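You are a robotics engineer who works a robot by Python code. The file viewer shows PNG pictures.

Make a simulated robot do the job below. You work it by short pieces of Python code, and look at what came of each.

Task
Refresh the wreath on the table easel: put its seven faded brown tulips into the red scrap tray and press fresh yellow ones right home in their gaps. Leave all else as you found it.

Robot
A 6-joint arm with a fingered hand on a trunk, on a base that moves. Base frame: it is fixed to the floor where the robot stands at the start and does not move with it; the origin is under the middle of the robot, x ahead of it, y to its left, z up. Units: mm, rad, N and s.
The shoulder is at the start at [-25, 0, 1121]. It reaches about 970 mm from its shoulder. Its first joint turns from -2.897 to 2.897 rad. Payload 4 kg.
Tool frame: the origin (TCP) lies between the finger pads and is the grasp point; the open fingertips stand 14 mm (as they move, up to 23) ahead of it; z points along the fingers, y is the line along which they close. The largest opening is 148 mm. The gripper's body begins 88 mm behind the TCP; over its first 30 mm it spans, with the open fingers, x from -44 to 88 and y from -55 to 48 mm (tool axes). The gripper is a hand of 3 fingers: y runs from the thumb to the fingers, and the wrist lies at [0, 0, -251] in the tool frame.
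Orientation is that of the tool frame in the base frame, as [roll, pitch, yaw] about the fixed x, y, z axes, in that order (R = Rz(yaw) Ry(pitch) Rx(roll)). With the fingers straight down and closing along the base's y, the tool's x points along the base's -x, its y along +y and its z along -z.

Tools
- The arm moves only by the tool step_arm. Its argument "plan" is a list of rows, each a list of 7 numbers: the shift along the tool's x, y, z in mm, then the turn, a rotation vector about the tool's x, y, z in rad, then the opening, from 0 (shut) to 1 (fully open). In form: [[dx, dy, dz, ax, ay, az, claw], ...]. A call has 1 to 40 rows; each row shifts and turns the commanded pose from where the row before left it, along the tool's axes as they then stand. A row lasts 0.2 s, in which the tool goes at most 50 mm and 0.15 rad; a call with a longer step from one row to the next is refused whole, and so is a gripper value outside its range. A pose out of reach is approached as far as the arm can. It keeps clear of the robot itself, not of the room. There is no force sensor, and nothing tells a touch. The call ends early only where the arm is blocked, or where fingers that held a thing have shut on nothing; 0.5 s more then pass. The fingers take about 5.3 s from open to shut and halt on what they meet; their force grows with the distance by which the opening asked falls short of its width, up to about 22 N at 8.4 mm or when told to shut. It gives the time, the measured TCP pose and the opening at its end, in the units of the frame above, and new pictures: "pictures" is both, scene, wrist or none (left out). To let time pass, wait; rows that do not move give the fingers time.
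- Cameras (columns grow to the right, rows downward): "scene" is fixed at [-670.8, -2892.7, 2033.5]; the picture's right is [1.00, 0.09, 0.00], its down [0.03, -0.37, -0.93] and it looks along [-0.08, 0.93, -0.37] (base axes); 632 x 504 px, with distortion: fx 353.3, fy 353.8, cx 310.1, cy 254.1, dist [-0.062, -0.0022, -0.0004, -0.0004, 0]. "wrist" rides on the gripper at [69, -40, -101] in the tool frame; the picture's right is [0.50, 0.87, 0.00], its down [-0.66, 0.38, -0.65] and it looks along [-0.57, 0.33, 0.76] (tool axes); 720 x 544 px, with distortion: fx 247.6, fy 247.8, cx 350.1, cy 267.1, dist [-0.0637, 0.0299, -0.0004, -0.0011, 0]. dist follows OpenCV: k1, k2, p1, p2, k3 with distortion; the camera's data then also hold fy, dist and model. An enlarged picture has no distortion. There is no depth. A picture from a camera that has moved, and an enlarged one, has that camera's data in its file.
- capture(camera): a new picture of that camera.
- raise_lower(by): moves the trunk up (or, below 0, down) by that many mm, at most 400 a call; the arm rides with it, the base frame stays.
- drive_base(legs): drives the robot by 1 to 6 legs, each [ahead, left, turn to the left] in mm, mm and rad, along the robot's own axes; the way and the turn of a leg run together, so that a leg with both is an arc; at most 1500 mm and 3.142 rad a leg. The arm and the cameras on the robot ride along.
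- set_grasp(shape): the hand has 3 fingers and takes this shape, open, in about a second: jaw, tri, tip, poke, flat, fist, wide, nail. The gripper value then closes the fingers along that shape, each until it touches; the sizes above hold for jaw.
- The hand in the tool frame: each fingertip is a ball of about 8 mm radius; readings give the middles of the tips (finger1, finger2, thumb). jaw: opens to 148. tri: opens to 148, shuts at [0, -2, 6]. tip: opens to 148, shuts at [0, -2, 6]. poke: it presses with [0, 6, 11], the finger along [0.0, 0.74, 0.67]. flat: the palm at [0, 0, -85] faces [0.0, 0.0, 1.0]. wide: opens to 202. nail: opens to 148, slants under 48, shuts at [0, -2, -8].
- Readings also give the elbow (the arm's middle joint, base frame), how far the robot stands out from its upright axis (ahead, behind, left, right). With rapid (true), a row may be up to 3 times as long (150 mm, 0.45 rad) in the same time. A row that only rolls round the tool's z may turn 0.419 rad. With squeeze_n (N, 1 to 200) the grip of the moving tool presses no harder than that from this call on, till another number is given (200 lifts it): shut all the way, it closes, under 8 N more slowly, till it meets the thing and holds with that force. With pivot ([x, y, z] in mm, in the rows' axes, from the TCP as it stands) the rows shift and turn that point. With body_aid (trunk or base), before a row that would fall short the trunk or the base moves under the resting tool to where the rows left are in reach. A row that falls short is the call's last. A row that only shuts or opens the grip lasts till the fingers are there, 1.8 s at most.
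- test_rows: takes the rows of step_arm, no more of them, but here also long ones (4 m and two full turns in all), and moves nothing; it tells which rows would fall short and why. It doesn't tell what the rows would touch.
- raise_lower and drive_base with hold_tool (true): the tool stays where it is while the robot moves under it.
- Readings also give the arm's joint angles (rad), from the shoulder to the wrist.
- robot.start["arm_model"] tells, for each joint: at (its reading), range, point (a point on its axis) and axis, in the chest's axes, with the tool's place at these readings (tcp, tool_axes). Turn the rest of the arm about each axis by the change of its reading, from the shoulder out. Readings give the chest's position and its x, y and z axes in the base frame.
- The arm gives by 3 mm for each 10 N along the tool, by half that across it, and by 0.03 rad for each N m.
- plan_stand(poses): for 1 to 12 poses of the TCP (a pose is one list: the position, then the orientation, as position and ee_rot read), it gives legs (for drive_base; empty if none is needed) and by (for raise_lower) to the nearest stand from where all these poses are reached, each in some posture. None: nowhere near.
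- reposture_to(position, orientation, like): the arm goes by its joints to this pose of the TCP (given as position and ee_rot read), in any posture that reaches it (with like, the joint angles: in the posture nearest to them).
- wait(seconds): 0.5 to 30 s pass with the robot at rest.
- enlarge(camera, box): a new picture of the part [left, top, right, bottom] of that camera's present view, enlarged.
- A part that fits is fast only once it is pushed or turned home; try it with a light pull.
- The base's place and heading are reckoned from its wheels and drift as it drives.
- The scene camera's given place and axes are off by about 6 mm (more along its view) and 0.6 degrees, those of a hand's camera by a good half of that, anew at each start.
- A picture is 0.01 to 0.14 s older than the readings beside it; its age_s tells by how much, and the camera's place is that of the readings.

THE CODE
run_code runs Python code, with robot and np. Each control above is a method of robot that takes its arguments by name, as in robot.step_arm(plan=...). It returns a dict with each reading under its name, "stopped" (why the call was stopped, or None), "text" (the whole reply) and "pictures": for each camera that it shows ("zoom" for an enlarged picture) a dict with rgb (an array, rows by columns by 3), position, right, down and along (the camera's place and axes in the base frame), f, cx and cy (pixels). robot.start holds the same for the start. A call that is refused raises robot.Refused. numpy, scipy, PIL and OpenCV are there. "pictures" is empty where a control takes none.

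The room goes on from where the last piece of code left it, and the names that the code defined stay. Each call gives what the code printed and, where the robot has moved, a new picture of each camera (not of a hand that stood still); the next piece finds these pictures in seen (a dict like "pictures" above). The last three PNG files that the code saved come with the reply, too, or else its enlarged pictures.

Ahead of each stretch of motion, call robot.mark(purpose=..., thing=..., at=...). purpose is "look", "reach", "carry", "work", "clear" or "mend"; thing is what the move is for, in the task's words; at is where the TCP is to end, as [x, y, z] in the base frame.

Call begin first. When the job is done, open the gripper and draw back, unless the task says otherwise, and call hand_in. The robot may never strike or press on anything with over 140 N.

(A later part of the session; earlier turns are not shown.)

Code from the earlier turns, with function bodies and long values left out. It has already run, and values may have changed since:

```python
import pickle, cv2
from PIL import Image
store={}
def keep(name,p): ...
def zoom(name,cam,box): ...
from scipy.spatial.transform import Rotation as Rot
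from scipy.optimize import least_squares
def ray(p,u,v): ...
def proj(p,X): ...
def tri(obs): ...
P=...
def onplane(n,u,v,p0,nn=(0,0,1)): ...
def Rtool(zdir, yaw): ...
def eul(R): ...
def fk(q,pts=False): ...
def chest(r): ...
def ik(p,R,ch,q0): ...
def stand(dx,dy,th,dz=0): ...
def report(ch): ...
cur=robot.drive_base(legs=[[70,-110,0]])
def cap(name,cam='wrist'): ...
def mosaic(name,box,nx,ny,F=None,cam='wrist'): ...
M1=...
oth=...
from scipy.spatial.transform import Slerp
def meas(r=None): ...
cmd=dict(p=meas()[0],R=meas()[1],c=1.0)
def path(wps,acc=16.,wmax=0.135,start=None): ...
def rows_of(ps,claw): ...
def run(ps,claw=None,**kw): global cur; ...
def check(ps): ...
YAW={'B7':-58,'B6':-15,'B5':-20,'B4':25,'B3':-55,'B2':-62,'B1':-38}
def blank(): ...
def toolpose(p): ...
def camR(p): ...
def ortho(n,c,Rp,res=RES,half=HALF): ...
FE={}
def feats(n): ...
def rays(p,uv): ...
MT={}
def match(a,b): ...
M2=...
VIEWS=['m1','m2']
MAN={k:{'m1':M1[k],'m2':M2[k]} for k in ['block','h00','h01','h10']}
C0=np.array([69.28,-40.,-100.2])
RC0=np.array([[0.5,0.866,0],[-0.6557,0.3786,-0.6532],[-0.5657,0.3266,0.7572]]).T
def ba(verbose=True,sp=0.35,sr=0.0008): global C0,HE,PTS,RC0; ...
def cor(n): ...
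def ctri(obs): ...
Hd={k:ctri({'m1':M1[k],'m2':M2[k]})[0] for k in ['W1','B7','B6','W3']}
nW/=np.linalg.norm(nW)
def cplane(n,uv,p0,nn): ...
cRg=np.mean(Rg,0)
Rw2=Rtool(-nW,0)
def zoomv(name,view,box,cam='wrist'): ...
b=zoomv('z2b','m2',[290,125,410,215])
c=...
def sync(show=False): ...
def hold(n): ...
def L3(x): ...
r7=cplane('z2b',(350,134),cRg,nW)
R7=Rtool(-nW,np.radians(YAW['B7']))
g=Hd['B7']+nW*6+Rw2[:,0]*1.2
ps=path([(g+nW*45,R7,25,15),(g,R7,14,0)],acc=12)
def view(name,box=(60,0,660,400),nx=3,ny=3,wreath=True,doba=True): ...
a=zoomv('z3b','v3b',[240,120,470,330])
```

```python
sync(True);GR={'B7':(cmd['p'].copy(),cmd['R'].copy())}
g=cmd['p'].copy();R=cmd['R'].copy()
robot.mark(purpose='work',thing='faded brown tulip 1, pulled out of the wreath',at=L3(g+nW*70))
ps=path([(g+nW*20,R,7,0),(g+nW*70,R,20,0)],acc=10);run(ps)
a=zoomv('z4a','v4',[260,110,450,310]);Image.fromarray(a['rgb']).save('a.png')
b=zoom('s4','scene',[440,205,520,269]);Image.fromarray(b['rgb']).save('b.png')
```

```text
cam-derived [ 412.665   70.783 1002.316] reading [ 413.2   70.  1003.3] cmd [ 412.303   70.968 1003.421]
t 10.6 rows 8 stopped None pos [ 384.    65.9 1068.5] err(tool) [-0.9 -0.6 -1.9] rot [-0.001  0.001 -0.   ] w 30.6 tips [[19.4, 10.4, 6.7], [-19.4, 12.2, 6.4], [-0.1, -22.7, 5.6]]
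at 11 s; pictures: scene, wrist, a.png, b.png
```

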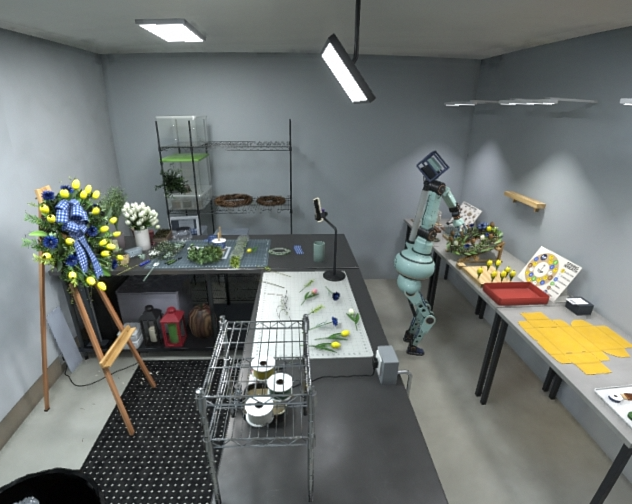

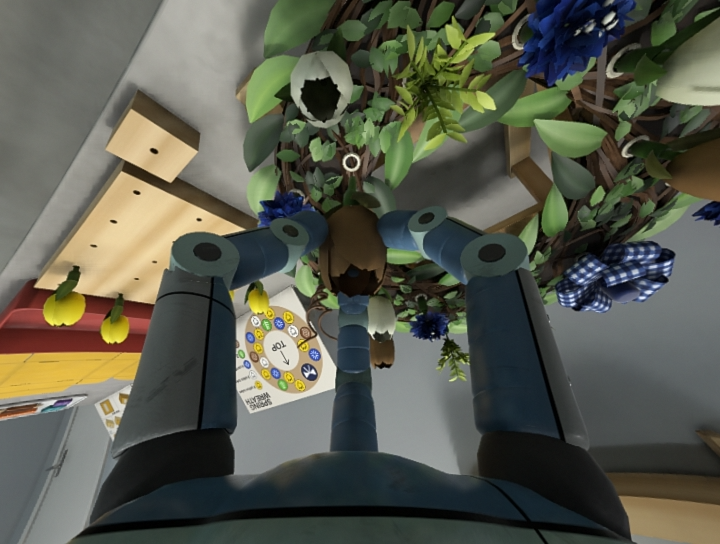

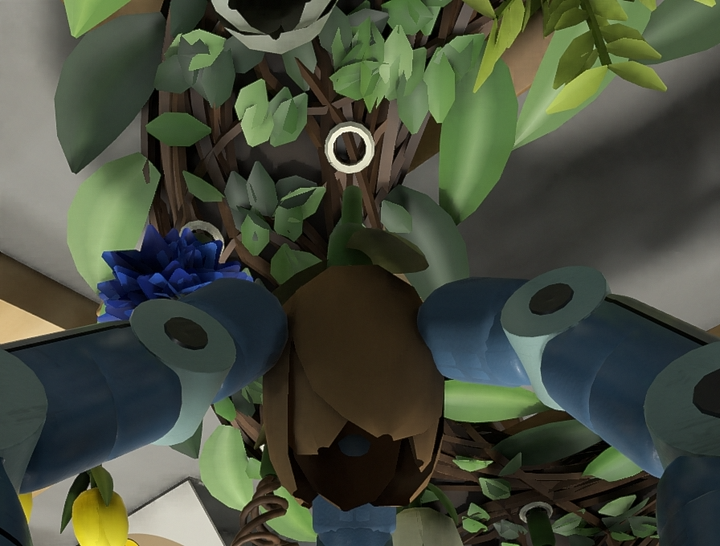

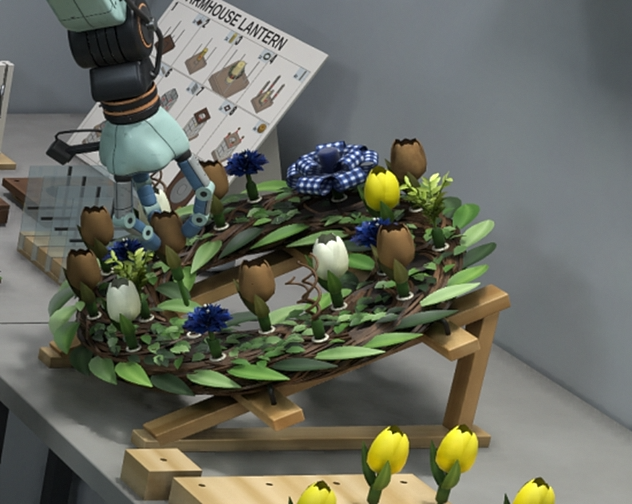

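```python
_match=match
def match(a,b):
    e=_match(a,b);m=MT[a,b];pa,pb=store[a],store[b]
    ua=(FE[a]['uv'][m[:,0]]-[pa['cx'],pa['cy']])/pa['f'];ub=(FE[b]['uv'][m[:,1]]-[pb['cx'],pb['cy']])/pb['f']
    ok=np.linalg.norm(ua-ub,axis=1)>0.004;MT[a,b]=m[ok];return e[ok]
view('v4')
RING={'B7':{'z2b':(350,134),'z3a':(349,198),'z4a':(349.5,147.5)}}
print(ctri(RING['B7']))
# scene camera resection
SC=[(P[k][0],ctri(MAN[k])[0]) for k in ['block','h00','h01','h10']]+[(P[k][0],ctri({'m1':M1[k],'m2':M2[k]})[0]) for k in ['W1','B7','B6','W3']]
SC+=[(P['rB3'][0],ctri({'m1':(1620,1074),'m2':(1848,486)})[0])]
def scn(n,x):
    p=dict(store[n]);R=camR(p);p['position']=p['position']+R@x[:3];p['right'],p['down'],p['along']=(R@Rot.from_rotvec(x[3:]).as_matrix()).T;return p
s=least_squares(lambda x:np.r_[np.concatenate([proj(scn(o[0],x),X)-o[1:] for o,X in SC]),x[:3]/10,x[3:]/0.01],np.zeros(6),x_scale=[1,1,1,.001,.001,.001]);SX=s.x;print(SX,s.fun[:-6].round(1))
_cor=cor
def cor(n): return scn(n,SX) if n[0]=='s' else _cor(n)
UP=np.array([0,0,1.])
for k,uv in {'F1':(307,104),'F2':(375,104),'F3':(451,157),'F4':(235,161),'F5':(344,189),'F6':(417,188),'F7':(490,187)}.items(): print(k,cplane('sB',uv,UP*927,UP))
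print(ctri({'sB':(307,104),'m1':(654,541)}),ctri({'sB':(235,161),'m2':(93,1069)}))
top=ctri(MAN['blkc2'])[0];o,d=ray(cor('m2'),361,353);t=np.linalg.lstsq(d[:2,None],(top-o)[:2],rcond=None)[0][0];print('table',top,o+d*t)
for uv in [(211,309),(375,306),(444,357),(264,362)]: print('tray rim',cplane('s0z',uv,UP*872,UP))
for uv in [(264,384),(438,381)]: print('tray bottom',cplane('s0z',uv,UP*826,UP))
print(ctri({'s0z':(376,306),'m1':(203,704)}))
blank()
```

```text
v4 matches {'m1': 131, 'm2': 884, 'v3': 290}
tracks 1223 med err mrad 0.14 HE [-1.7   0.81  4.54] [ 1.6 -3.3 -3.8] sd [0.6  1.2  1.34] [1.9 2.6 3.3]
(array([438.313,  73.184, 941.092]), array([0.352, 0.182, 0.484]))
[ 1.912  4.563 13.04  -0.014  0.005 -0.017] [ 1.2 -0.3  0.5 -0.5  0.3 -0.  -0.2 -0.4 -1.5 -0.5  0.1  0.8  0.8  1.6 -2.6 -0.   1.8 -0.9]
F1 [ 549.894 -213.747  927.   ]
F2 [ 623.128 -204.117  927.   ]
F3 [ 645.624 -335.4    927.   ]
F4 [ 420.182 -374.187  927.   ]
F5 [ 505.062 -428.852  927.   ]
F6 [ 579.113 -417.062  927.   ]
F7 [ 653.457 -405.225  927.   ]
(array([ 547.12 , -218.351,  928.589]), array([0.72, 0.72])) (array([ 419.627, -375.567,  927.636]), array([0.056, 0.056]))
table [331.166 -83.721 858.436] [330.804 -83.858 825.174]
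tray rim [ 414.904 -477.085  872.   ]
tray rim [ 797.816 -413.825  872.   ]
tray rim [ 824.417 -645.999  872.   ]
tray rim [ 435.87 -714.54  872.  ]
tray bottom [ 442.045 -724.073  826.   ]
tray bottom [ 813.915 -666.896  826.   ]
(array([ 778.235, -446.354,  885.312]), array([3.071, 3.071]))
at 11 s; pictures: x.png
```

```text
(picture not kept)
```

```python
TU=np.array([.989,.148,0]);TV=np.array([.148,-.989,0]);T0=np.array([412,-485,0.])
zT=TU*np.sin(np.radians(40))-UP*np.cos(np.radians(40))
def spot(a,b,z=912): return T0+TU*a+TV*b+UP*z
sync();RT=Rtool(zT,np.radians(-58));g,R=GR['B7']
mid=lambda A,B,u: Slerp([0,1],Rot.from_matrix([A,B]))(u).as_matrix()
ps=path([(g+nW*140,R,35,45),([520,-350,1105],mid(R,RT,.6),46,100),(spot(200,135,1025),RT,46,0)]);check(ps)
robot.mark(purpose='carry',thing='faded brown tulip 1 to the red scrap tray',at=L3(spot(220,155)))
run(ps)
view('v5',(0,0,720,420),3,3,wreath=False,doba=False);blank()
```

```text
ik err 0.0 min [-0.69 -0.41  1.01 -0.57  0.53 -1.94] max [0.88 0.86 2.38 0.91 0.97 0.52] step [0.2  0.12 0.17 0.22 0.08 0.34]
t 15.2 rows 20 stopped None pos [ 627.3 -589.  1023.5] err(tool) [ 1.4 -2.5 -0.4] rot [ 0.002 -0.002  0.002] w 30.7 tips [[19.4, 10.4, 6.7], [-19.4, 12.2, 6.4], [0.0, -22.6, 4.6]]
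at 15 s; pictures: scene, wrist, x.png
```

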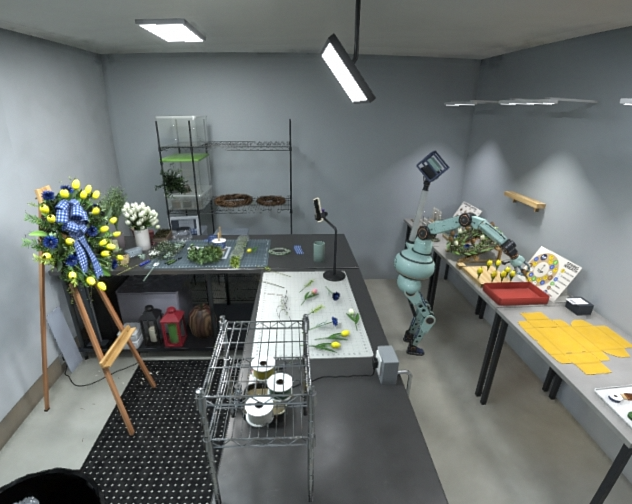

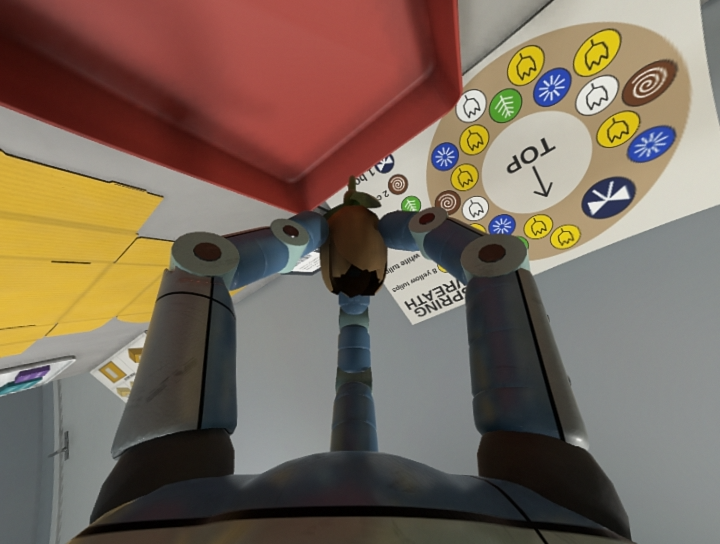

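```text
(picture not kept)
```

```python
p=keep('w5',seen['wrist'])
for uv in [(300,212),(462,95)]: print(cplane('w5',uv,UP*875,UP))
for uv in [(300,180),(432,68)]: print(cplane('w5',uv,UP*829,UP))
print(ctri({'w5':(462,95),'m1':(203,704),'s0z':(376,306)}),ctri({'w5':(300,212),'s0z':(444,357)}))
sync()
ps=path([(spot(215,150,913),RT,25,0)],acc=12);check(ps)
run(ps)
b=zoom('s5','scene',[470,250,560,320]);Image.fromarray(b['rgb']).save('b.png')
robot.mark(purpose='clear',thing='faded brown tulip 1 in the red scrap tray',at=L3(cmd['p']))
OPEN=48/148
run(hold(1),OPEN)
b=zoom('s5','scene',[470,250,560,320]);Image.fromarray(b['rgb']).save('c.png')
```

```text
[ 805.701 -678.222  875.   ]
[ 771.559 -443.47   875.   ]
[ 806.746 -660.685  829.   ]
[ 766.282 -454.744  829.   ]
(array([ 776.058, -445.263,  881.79 ]), array([8.299, 1.529, 7.189])) (array([ 802.27 , -675.453,  882.904]), array([4.917, 4.917]))
ik err 0.0 min [ 0.86  0.85  0.9   0.87  0.88 -1.95] max [ 0.89  1.07  1.03  0.93  0.96 -1.87] step [0.01 0.05 0.03 0.01 0.02 0.02]
t 16.9 rows 7 stopped None pos [ 647.8 -601.4  912.3] err(tool) [-0.1  0.3  1.2] rot [ 0.002 -0.002  0.002] w 30.7 tips [[19.4, 10.4, 6.7], [-19.4, 12.2, 6.4], [0.0, -22.6, 4.6]]
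t 17.9 rows 1 stopped None pos [ 647.3 -602.1  911.8] err(tool) [-0.4 -0.7  1.2] rot [ 0.002 -0.002  0.002] w 47.3 tips [[27.0, 16.6, 6.2], [-28.5, 16.5, 5.9], [-0.9, -32.1, 5.9]]
at 18 s; pictures: scene, wrist, b.png, c.png
```

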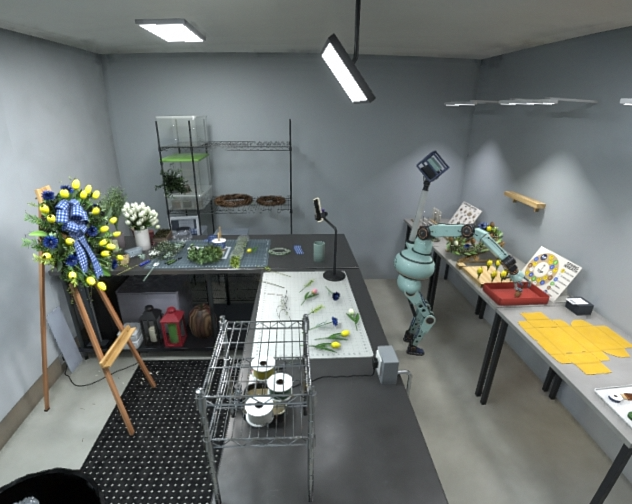

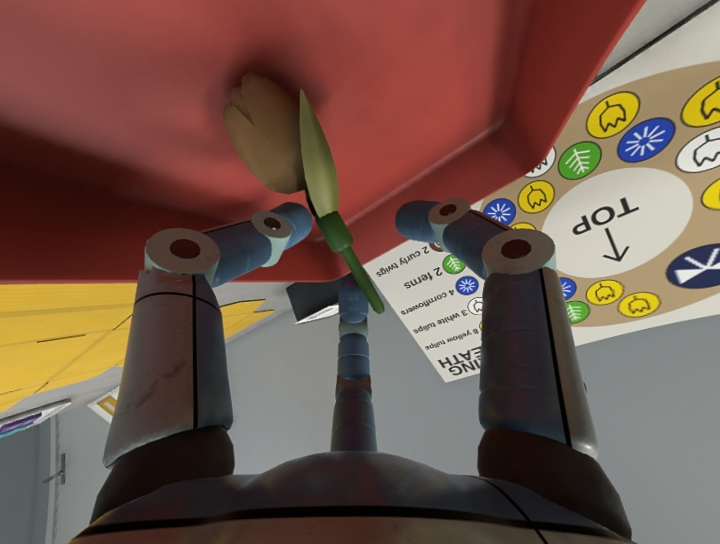

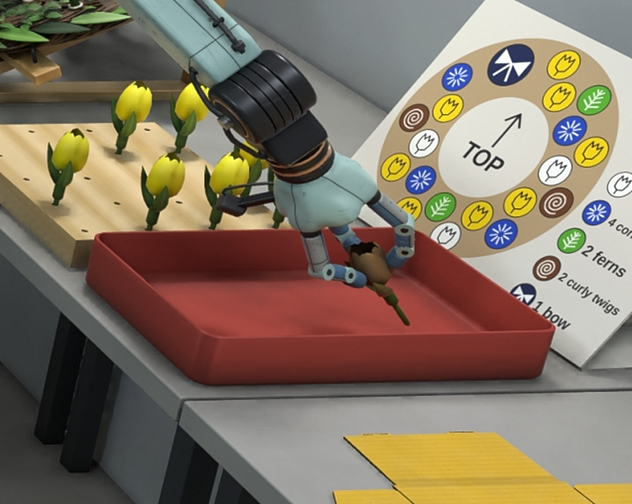

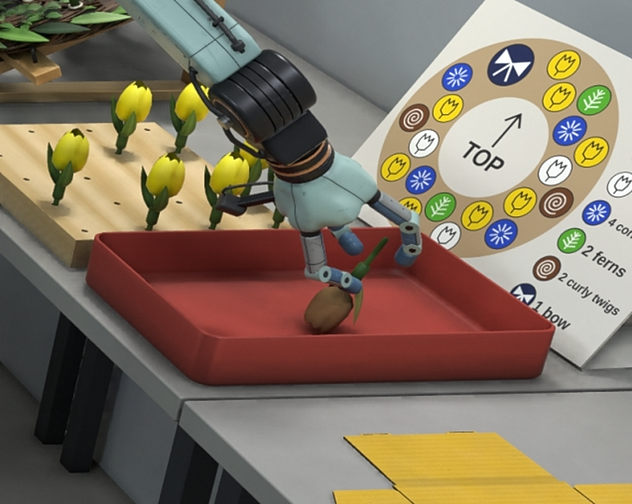

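```python
a=zoomv('z6a','v6',[200,50,480,330]);Image.fromarray(a['rgb']).save('a.png')
b=zoom('s6','scene',[490,265,545,310]);Image.fromarray(b['rgb']).save('b.png')
p=keep('w6',seen['wrist']);t,R=meas()
for o in [{'w6':(381,311),'s5':(387,240)},{'w6':(266,133),'s5':(327,310)},{'w6':(335,232),'s5':(361,270)}]:
    X,e=ctri(o);print(X,e,R.T@(X-t))
print(t+np.array(cur['fingertips'])@R.T, R.T@UP)
```

```text
[ 660.023 -602.051  942.829] [0.486 0.486] [-13.472  26.395 -15.699]
[ 614.442 -606.962  857.354] [3.323 3.323] [ 24.103 -55.407  20.413]
[ 641.261 -602.306  903.195] [3.658 3.658] [ 4.663 -9.017  2.74 ]
[[ 650.075 -569.982  909.873]
 [ 673.977 -617.946  924.312]
 [ 630.968 -618.288  888.621]] [-0.257  0.588 -0.767]
at 19 s; pictures: a.png, b.png
```

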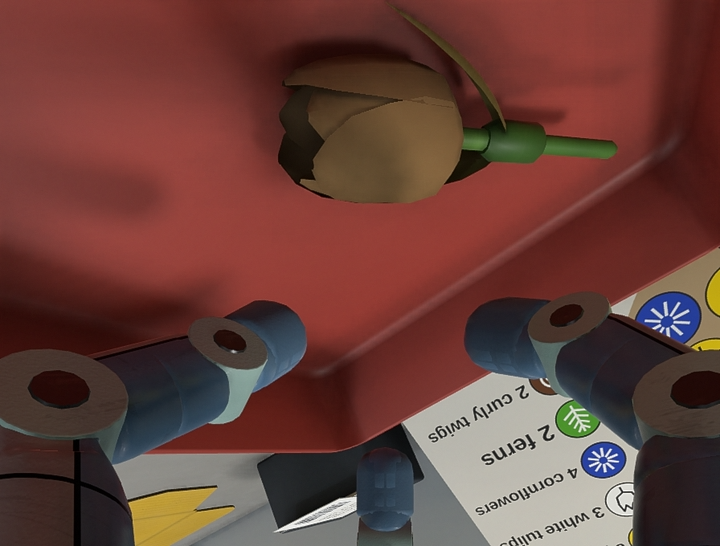

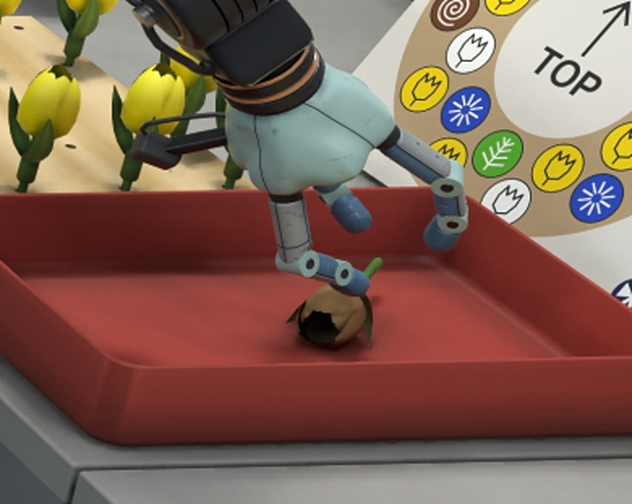

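```python
VIEWS.remove('v5')
RING.update({'W2':{'m1':(1660,932),'m2':(1768,245)},'B3':{'m1':(1620,1074),'m2':(1848,486)},'Y':{'m1':(1252,1172),'m2':(1421,986)}})
Rg=np.array([ctri(o)[0] for o in RING.values()]);Hd={k:ctri({'m1':M1[k],'m2':M2[k]})[0] for k in ['W1','B7','B6','W3']}
cH=np.mean(list(Hd.values()),0);cRg=Rg.mean(0);n_=np.linalg.svd(Rg-cRg)[2][2];print(Rg,n_,(Rg-cRg)@n_,(cH-cRg)@n_)
nW=n_*np.sign(n_[2]);Rw2=Rtool(-nW,0)
LAY={k:cplane('m1',uv,cRg+nW*62,nW) for k,uv in {**{k:v for k,v in M1.items() if k[0] in 'BWY'},**oth}.items()}
SOCK={k:LAY[k]-nW*62+Rw2[:,0]*2.8 for k in YAW};print(SOCK)
def gpose(k): return SOCK[k]+nW*67.5-Rw2[:,0]*0.7,Rtool(-nW,np.radians(YAW[k]))
def to_brown(k,i,via=None):
    sync();g,R=gpose(k);p0,R0=cmd['p'].copy(),cmd['R'].copy();top=g+nW*95
    a=p0+UP*140-TU*30-TV*25
    ps=path([(a,R0,40,90)]+([(via,mid(R0,R,.6),46,120)] if via is not None else [])+[(top,R,46,45),(g+nW*40,R,30,0),(g,R,15,0)],acc=14);check(ps)
    print('min height over heads',min([(p-cH)@nW for p,_ in ps if np.linalg.norm(np.cross(p-cW,nW))<290 and np.linalg.norm(np.cross(p-g,nW))>6]))
    robot.mark(purpose='reach',thing='faded brown tulip %d'%i,at=L3(g));run(ps,OPEN)
    a=zoomv('g'+k,'vg'+k,[240,120,470,330]);im=a['rgb'].copy();Image.fromarray(im).save('a.png')
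cW=np.mean([LAY[k] for k in ['B1','B4','B3','B6']],0)
to_brown('B6',2,via=np.array([500,-230,1090.]))
```

```text
[[ 438.313   73.184  941.092]
 [ 463.667  282.573  963.512]
 [ 534.126  305.209  995.06 ]
 [ 661.91   143.471 1043.691]] [-0.404 -0.047  0.914] [-0.106  0.336 -0.335  0.105] 61.910843915003426
{'B7': array([438.987,  73.33 , 941.513]), 'B6': array([500.362,  29.955, 966.399]), 'B5': array([ 629.938,    4.8  , 1022.343]), 'B4': array([ 705.528,  189.948, 1065.226]), 'B3': array([532.794, 306.324, 994.896]), 'B2': array([401.752, 290.136, 936.184]), 'B1': array([363.428, 193.438, 914.298])}
ik err 0.0 min [-0.41 -0.24  0.92 -0.44  0.37 -2.15] max [ 0.88  1.07  2.27  0.94  0.92 -0.56] step [0.17 0.12 0.16 0.21 0.07 0.27]
min height over heads 82.55924172296287
t 23.9 rows 24 stopped None pos [ 473.6   26.5 1032.8] err(tool) [-1.6  0.4 -4.1] rot [-0.005 -0.003  0.002] w 47.5 tips [[27.0, 16.6, 6.2], [-28.5, 16.5, 5.9], [-0.9, -32.1, 5.9]]
at 24 s; pictures: scene, wrist, a.png
```

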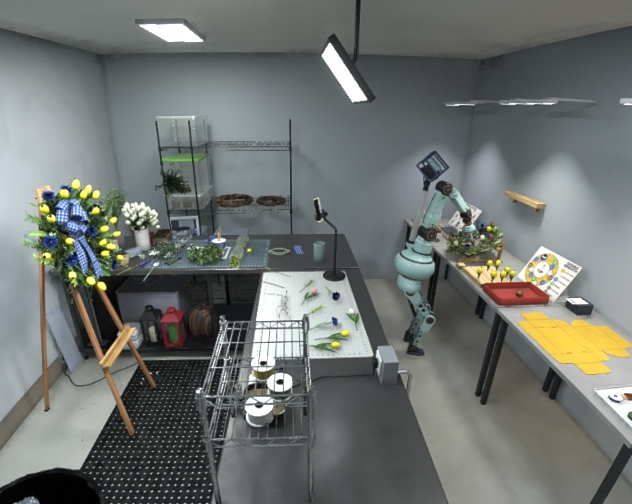

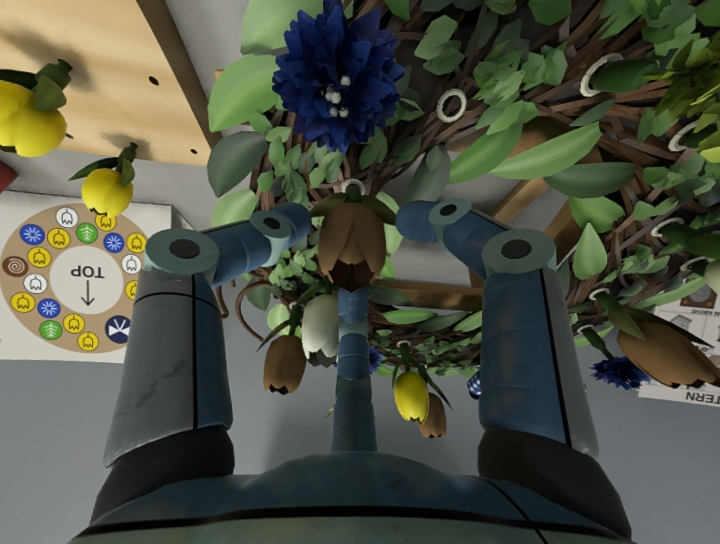

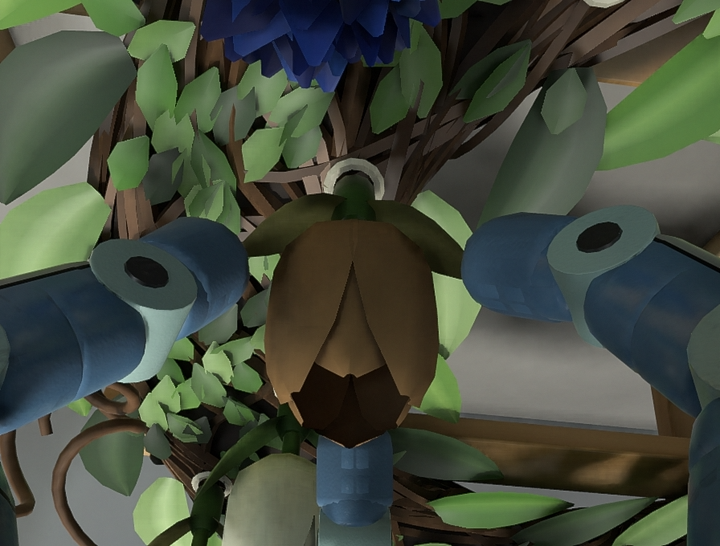

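```python
def fused():
    p=robot.capture(camera='wrist')['pictures']['wrist'];Rc=camR(p)@RC0.T;t,R=meas()
    Rm=Rot.from_matrix([Rc,R]).mean().as_matrix();return (np.array(p['position'])-Rm@C0+t)/2,Rm
view('vgB6');sync(True)
CH=[(cmd['p'].copy(),cmd['R'].copy())+fused()]
def refit():
    c=np.mean([x[0] for x in CH],0)
    def f(x):
        Q=Rot.from_rotvec(x[3:]).as_matrix()
        return np.concatenate([np.r_[(Q@(p-c)+c+x[:3]-pm)/1.2,Rot.from_matrix(Q@R@Rm.T).as_rotvec()/0.003] for p,R,pm,Rm in CH])
    s=least_squares(f,np.zeros(6),x_scale=[1,1,1,.003,.003,.003]);x=s.x;Q=Rot.from_rotvec(x[3:]).as_matrix()
    CH[:]=[(Q@(p-c)+c+x[:3],Q@R,pm,Rm) for p,R,pm,Rm in CH];cmd.update(p=Q@(cmd['p']-c)+c+x[:3],R=Q@cmd['R'])
_run=run
def run(ps,claw=None,free=True,**kw):
    r=_run(ps,claw,**kw)
    if free and not r['stopped']: CH.append((cmd['p'].copy(),cmd['R'].copy())+fused());refit()
    return r
def sync(show=False): pass
def grip_brown(k,i,adj=None):
    robot.mark(purpose='reach',thing='faded brown tulip %d'%i,at=L3(gpose(k)[0]))
    ps=hold(1) if adj is None else [(cmd['p']+adj,cmd['R'])]*2
    run(ps,0,squeeze_n=18);GR[k]=fused();assert 26<cur['gripper_width']<35
def pull_brown(k,i):
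    g,R=cmd['p'].copy(),cmd['R'].copy()
    robot.mark(purpose='work',thing='faded brown tulip %d, pulled out of the wreath'%i,at=L3(g+nW*70))
    run(path([(g+nW*16,R,8,0),(g+nW*70,R,22,0)],acc=12));assert not cur['stopped'] and cur['gripper_width']>26
    a=zoomv('e'+k,'ve'+k,[290,125,410,215]);Image.fromarray(a['rgb']).save('a.png');view('ve'+k)
grip_brown('B6',2,adj=gpose('B6')[0]-cmd['p']);pull_brown('B6',2)
```

```text
vgB6 matches {'m1': 81, 'm2': 88, 'v4': 57, 'v3': 32}
tracks 1348 med err mrad 0.14 HE [-1.91  0.59  5.21] [ 1.8 -3.7 -4.3] sd [0.47 1.05 1.12] [1.4 2.  2.8]
cam-derived [ 472.6     26.116 1032.23 ] reading [ 473.6   26.5 1032.8] cmd [ 473.759   26.786 1028.358]
t 24.7 rows 2 stopped None pos [ 475.2   27.3 1027.8] err(tool) [-0.9  0.7  1.1] rot [ 0.001 -0.001 -0.001] w 34.8 tips [[27.1, 15.0, 5.3], [-21.2, 12.2, 5.9], [-0.1, -22.9, 5.8]]
t 26.3 rows 6 stopped None pos [ 445.1   23.6 1091.6] err(tool) [ 1.4 -0.3  0.5] rot [0.001 0.002 0.001] w 32.1 tips [[21.4, 12.2, 4.3], [-17.5, 9.9, 4.8], [-0.1, -21.4, 5.0]]
veB6 matches {'v4': 123, 'v3': 46, 'm1': 201, 'vgB6': 523, 'm2': 145}
tracks 1879 med err mrad 0.16 HE [-1.77  0.22  5.19] [ 0.8 -4.6 -1.5] sd [0.44 0.95 1.05] [1.1 1.8 2.5]
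at 26 s; pictures: scene, wrist, a.png
```

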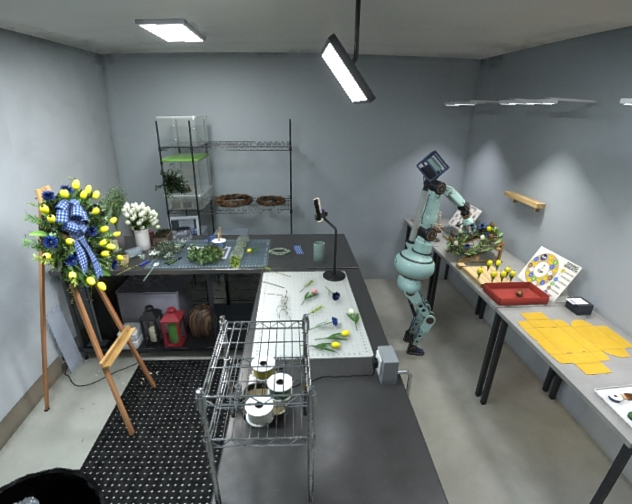

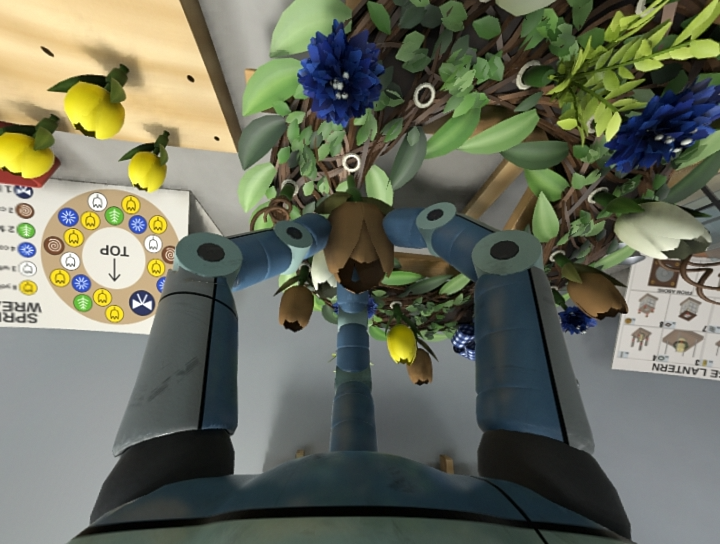

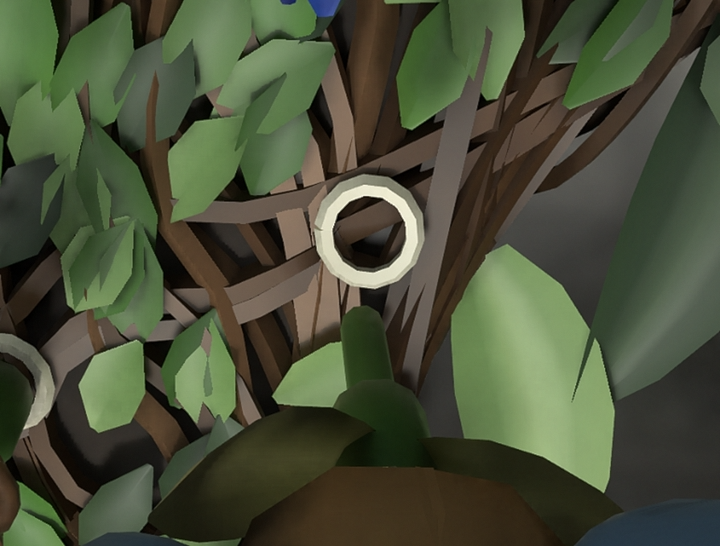

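```python
a=zoomv('t','veB6',[260,150,460,310]);Image.fromarray(a['rgb']).save('a.png')
uv=proj(cor('s0'),cmd['p']-nW*25);b=zoom('st','scene',[int(uv[0]-20),int(uv[1]-16),int(uv[0]+20),int(uv[1]+16)]);Image.fromarray(b['rgb']).save('b.png')
a=zoomv('fF1','veB6',[0,40,200,200]);Image.fromarray(a['rgb']).save('c.png')
```

```text
at 26 s; pictures: a.png, b.png, c.png
```

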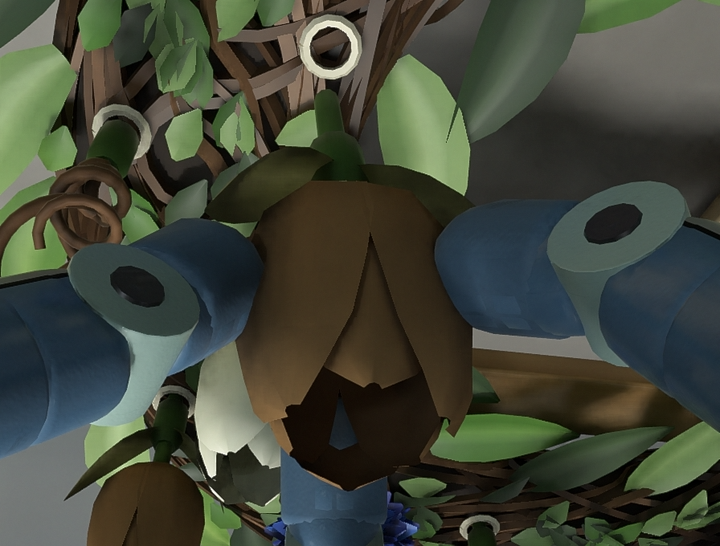

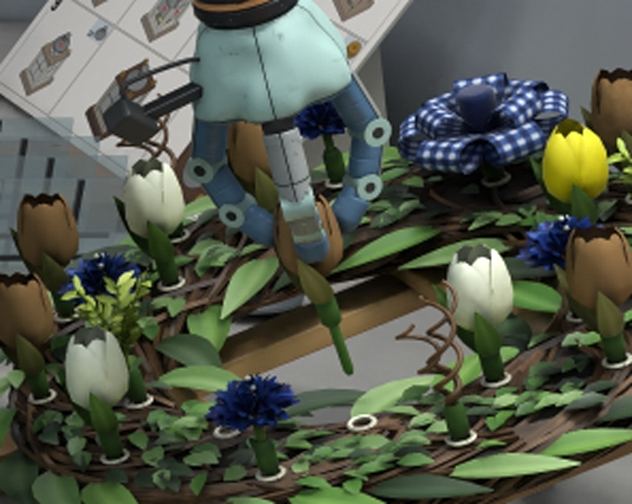

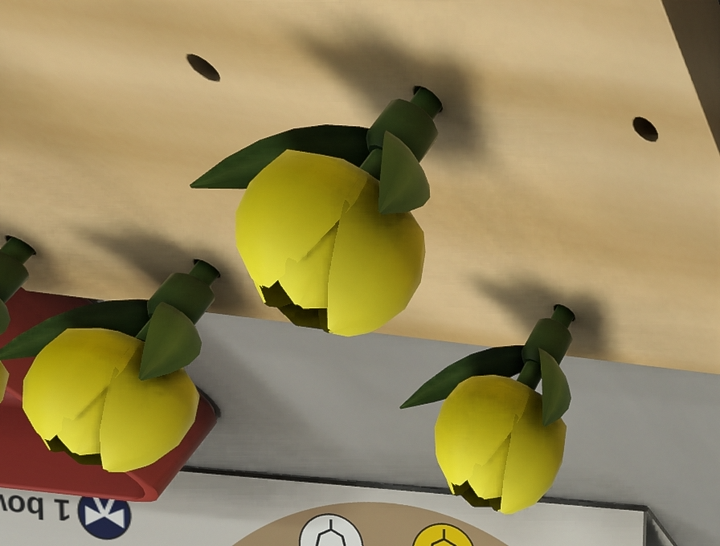

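```python
hF1=ctri({'fF1':(427,100),'m1':(730,504)});print('hole',hF1)
for k,o in {'long':{'fF1':(191,187),'m1':(585,486)},'short':{'fF1':(380,213),'m1':(705,530)},'head':{'fF1':(331,243),'m1':(654,541)}}.items():
    X,e=ctri(o);print(k,X-hF1[0],e)
X,e=ctri({'z3a':(218,352),'z2b':(184,287)});print('B7 leaf',Rw2.T@(X-ctri(RING['B7'])[0]),e)
RING['B6']={'eB6':(370,231),'gB6':(352.5,186),'m2':(1005,783)};print(ctri(RING['B6']))
def to_tray(k,i,a,b,via=None,yaw=-58):
    g,R=gpose(k);R=cmd['R'].copy();RT=Rtool(zT,np.radians(yaw));top=cmd['p']+nW*(145-(cmd['p']-g)@nW)
    w=[(top,R,40,35)]+([(via,R,46,60)] if via is not None else [])+[([540,-370,1115],mid(R,RT,.7),46,100),(spot(a-15,b-10,1030),RT,46,60),(spot(a,b,911),RT,30,0)]
    ps=path(w);check(ps)
    tips=[p+R_[:,2]*98 for p,R_ in ps]
    print('tip over heads',min([(p-cH)@nW for p in tips if np.linalg.norm(np.cross(p-cW,nW))<260 and np.linalg.norm(np.cross(p-g,nW))>15]),'tip over board',min([p[2] for p in tips if -470<p[1]<-170]))
    robot.mark(purpose='carry',thing='faded brown tulip %d to the red scrap tray'%i,at=L3(spot(a,b,911)));run(ps)
    assert not cur['stopped']
    robot.mark(purpose='clear',thing='faded brown tulip %d in the red scrap tray'%i,at=L3(cmd['p']));run(hold(1),OPEN,free=False)
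to_tray('B6',2,215,95);blank()
```

```text
hole (array([ 542.552, -219.755,  858.885]), array([0.085, 0.085]))
long [ -4.862 -26.476  68.523] [0.069 0.069]
short [-11.659  20.719  67.86 ] [0.728 0.728]
head [ 4.164  0.352 67.054] [0.088 0.088]
B7 leaf [  6.377 -27.853 -59.879] [0.25 0.25]
(array([503.52 ,  29.622, 961.167]), array([0.324, 0.254, 0.139]))
ik err 0.0 min [-0.44 -0.34  1.21 -0.33  0.55 -2.1 ] max [ 0.83  0.93  2.25  1.06  0.84 -0.66] step [0.19 0.12 0.14 0.19 0.09 0.24]
tip over heads 34.1812627323174 tip over board 993.7353843681507
t 30.9 rows 21 stopped None pos [ 637.7 -547.6  909.2] err(tool) [ 0.5 -1.9  0.7] rot [0.006 0.004 0.001] w 32.2 tips [[21.4, 12.2, 4.3], [-19.6, 10.0, 5.5], [-0.1, -21.4, 5.0]]
t 31.9 rows 1 stopped None pos [ 637.6 -547.6  909.3] err(tool) [-0.1 -0.8 -0. ] rot [0.005 0.003 0.   ] w 49.4 tips [[28.5, 17.4, 5.7], [-27.2, 15.7, 5.6], [0.1, -30.2, 4.9]]
at 32 s; pictures: scene, wrist, x.png
```

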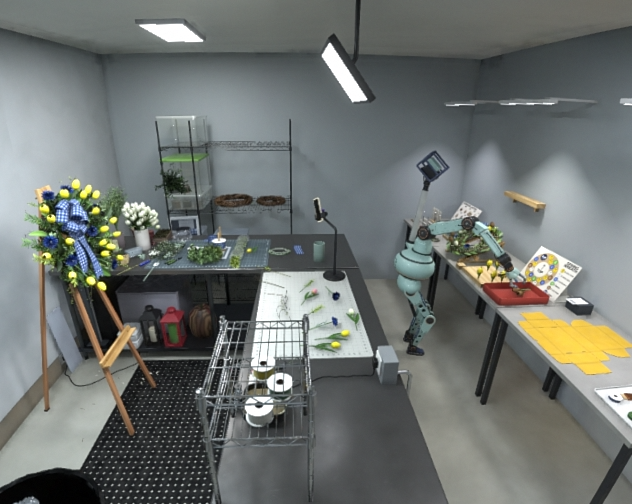

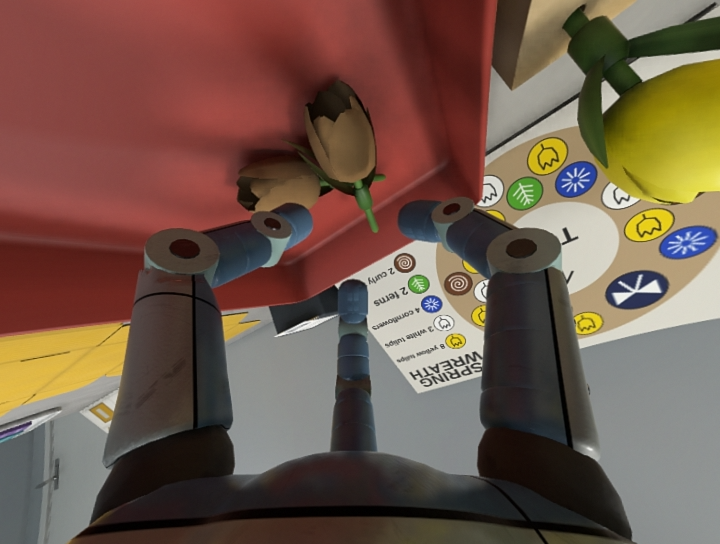

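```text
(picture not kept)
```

```python
YAW.update(B5=-95,B4=30,B3=-58,B2=-65,B1=-42)
to_brown('B5',3,via=np.array([540,-270,1160.]))
view('vgB5')
```

```text
ik err 0.0 min [-0.24 -0.06  1.21 -0.13  0.6  -2.1 ] max [0.84 0.92 1.92 1.06 0.82 0.4 ] step [0.13 0.12 0.11 0.12 0.06 0.24]
min height over heads 89.9403883371221
t 36.8 rows 22 stopped None pos [ 603.8    2.8 1083.1] err(tool) [ 1.1 -0.2  1.3] rot [ 0.005 -0.001 -0.001] w 48.4 tips [[26.8, 16.0, 6.0], [-27.7, 15.6, 6.4], [0.1, -31.8, 6.1]]
vgB5 matches {'v4': 2, 'v3': 0, 'm1': 127, 'veB6': 11, 'vgB6': 2, 'm2': 16}
tracks 2007 med err mrad 0.16 HE [-1.7  -0.44  5.1 ] [ 0.  -5.9  0.1] sd [0.36 0.84 0.96] [0.9 1.3 1.7]
at 37 s; pictures: scene, wrist, a.png
```

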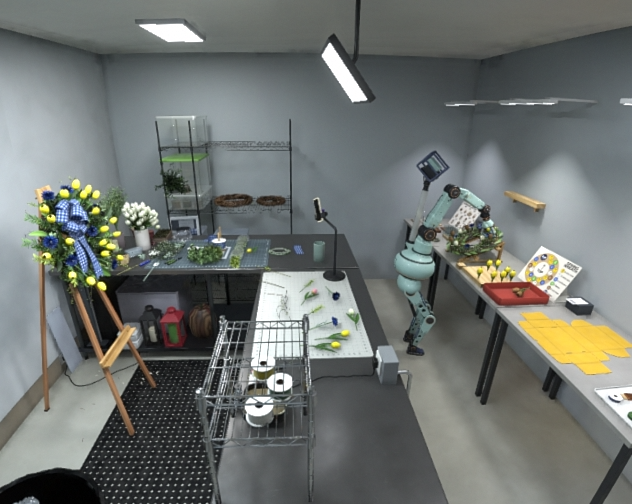

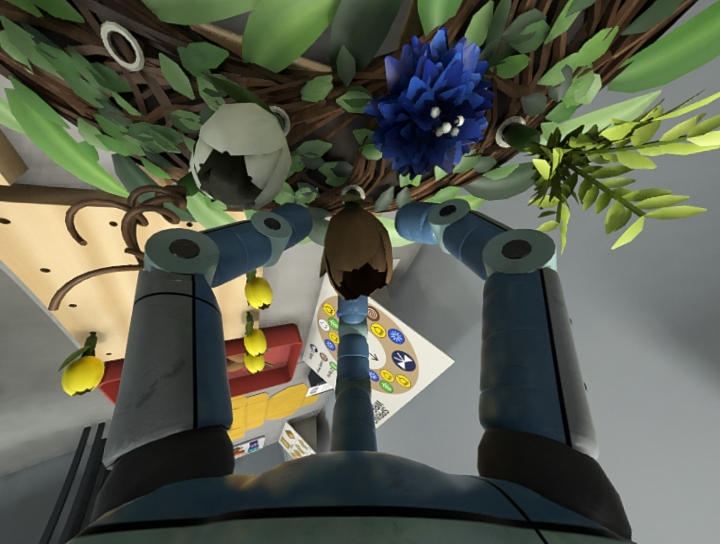

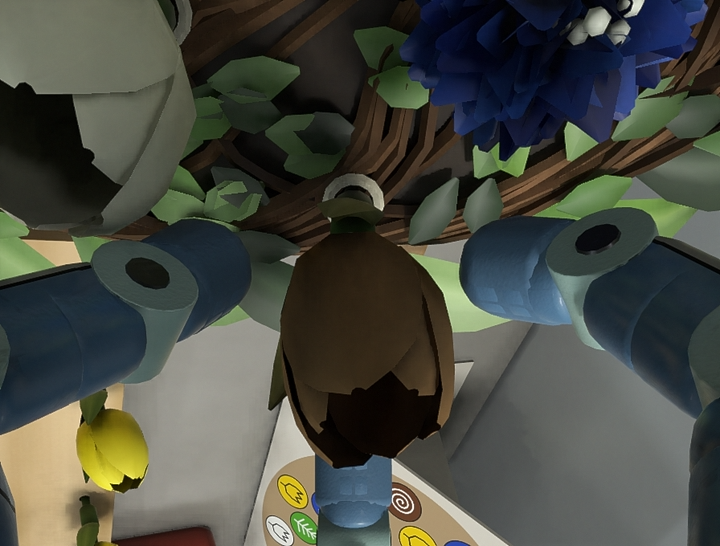

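```python
grip_brown('B5',3)
a=zoomv('cB5','vcB5',[240,120,470,330]);Image.fromarray(a['rgb']).save('b.png')
pull_brown('B5',3)
to_tray('B5',3,150,175)
```

```text
t 38.1 rows 1 stopped None pos [ 604.9    2.4 1083.3] err(tool) [0.7 0.9 1.2] rot [ 0.006 -0.001  0.001] w 31.5 tips [[20.1, 11.5, 6.3], [-20.7, 10.9, 5.1], [-0.3, -20.8, 5.0]]
t 39.7 rows 6 stopped None pos [ 575.    -0.8 1147.3] err(tool) [ 0.5 -0.7  0.2] rot [ 0.003  0.    -0.   ] w 31.9 tips [[20.6, 11.3, 4.6], [-20.7, 10.9, 5.1], [-0.3, -20.8, 5.0]]
veB5 matches {'v4': 5, 'v3': 3, 'm1': 262, 'veB6': 19, 'vgB6': 6, 'vgB5': 349, 'm2': 12}
tracks 2407 med err mrad 0.16 HE [-1.77 -0.24  5.25] [ 0.6 -5.3 -1.4] sd [0.33 0.79 0.92] [0.8 1.2 1.5]
ik err 0.0 min [-0.25 -0.11  0.98 -0.12  0.66 -2.07] max [0.98 1.05 1.96 0.97 0.99 0.39] step [0.13 0.12 0.16 0.14 0.07 0.27]
tip over heads 42.02660222713439 tip over board 1010.5790427053125
t 44.6 rows 22 stopped None pos [ 585.8 -636.7  911.9] err(tool) [-0.7 -0.2 -1.1] rot [ 0.002 -0.001 -0.   ] w 31.9 tips [[20.6, 11.3, 4.6], [-19.8, 12.4, 5.2], [-0.3, -20.8, 5.0]]
t 45.5 rows 1 stopped None pos [ 586.  -637.   911.8] err(tool) [-1.  -0.3 -0.5] rot [ 0.002 -0.002  0.002] w 48.3 tips [[28.1, 16.8, 5.1], [-27.9, 16.2, 6.5], [-0.7, -31.0, 5.4]]
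at 46 s; pictures: scene, wrist, b.png, a.png
```

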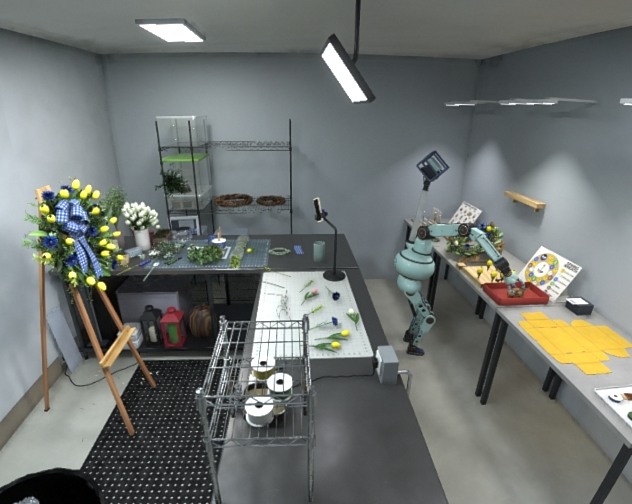

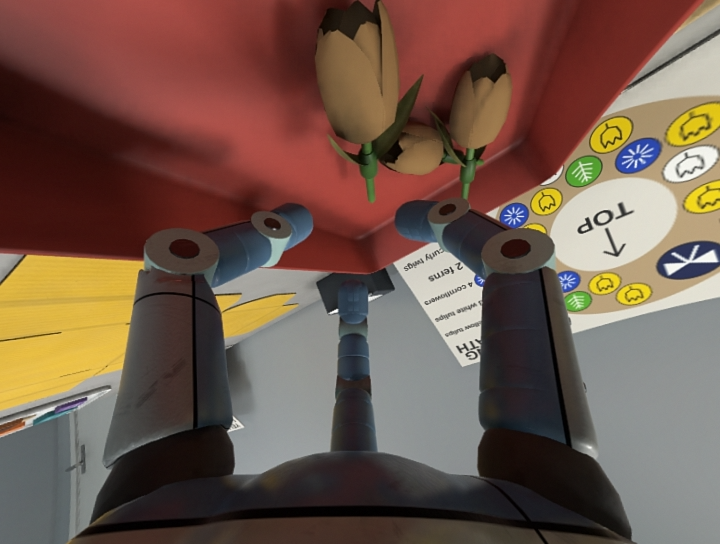

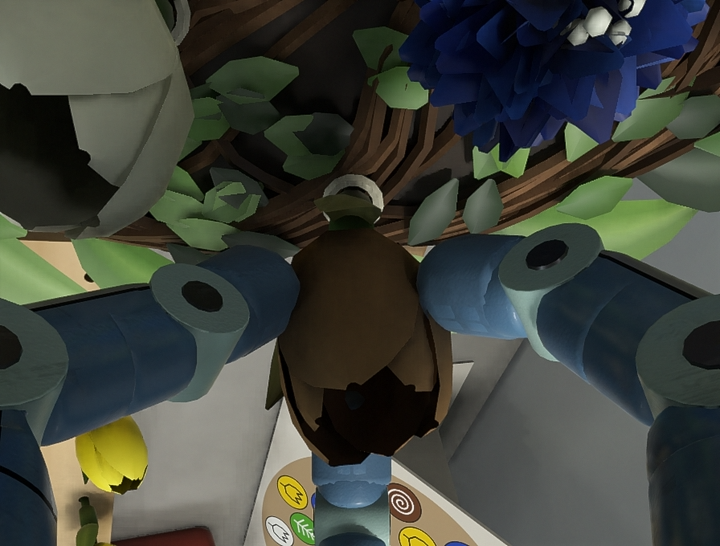

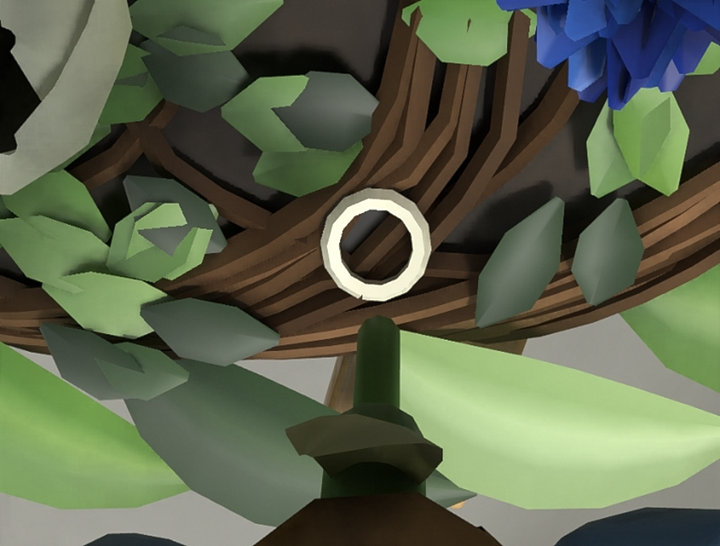

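```python
def to_brown(k,i,via=None):
    g,R=gpose(k);p0,R0=cmd['p'].copy(),cmd['R'].copy();top=g+nW*95
    a=p0+UP*140-TU*30-TV*25
    ps=path([(a,R0,40,90)]+([(via,mid(R0,R,.55),46,120)] if via is not None else [])+[(top,R,46,45),(g+nW*40,R,30,0),(g,R,15,0)],acc=14);assert check(ps)<1
    h=min([(p-cH)@nW for p,_ in ps if np.linalg.norm(np.cross(p-cW,nW))<290 and np.linalg.norm(np.cross(p-g,nW))>6]);print('min height over heads',h);assert h>65
    robot.mark(purpose='reach',thing='faded brown tulip %d'%i,at=L3(g));run(ps,OPEN)
    a=zoomv('g'+k,'vg'+k,[240,120,470,330]);Image.fromarray(a['rgb']).save('a.png');view('vg'+k)
to_brown('B4',4,via=np.array([570,-230,1175.]))
```

```text
ik err 0.0 min [-0.55  0.01  0.98 -0.27  0.76 -2.25] max [ 0.99  1.05  1.81  0.97  1.11 -1.47] step [0.12 0.11 0.14 0.12 0.08 0.11]
min height over heads 101.58722771376314
t 51.7 rows 28 stopped None pos [ 678.8  185.8 1126.8] err(tool) [ 0.7 -0.7  0.3] rot [0.    0.005 0.003] w 47.9 tips [[28.1, 16.8, 5.1], [-27.9, 16.2, 6.5], [-0.3, -32.1, 6.3]]
vgB4 matches {'v4': 1, 'v3': 0, 'veB5': 40, 'm1': 62, 'veB6': 1, 'vgB6': 1, 'vgB5': 26, 'm2': 1}
tracks 2442 med err mrad 0.16 HE [-1.44 -0.26  4.5 ] [ 0.7 -4.9 -1.4] sd [0.24 0.78 0.88] [0.7 0.8 1. ]
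at 52 s; pictures: scene, wrist, a.png
```

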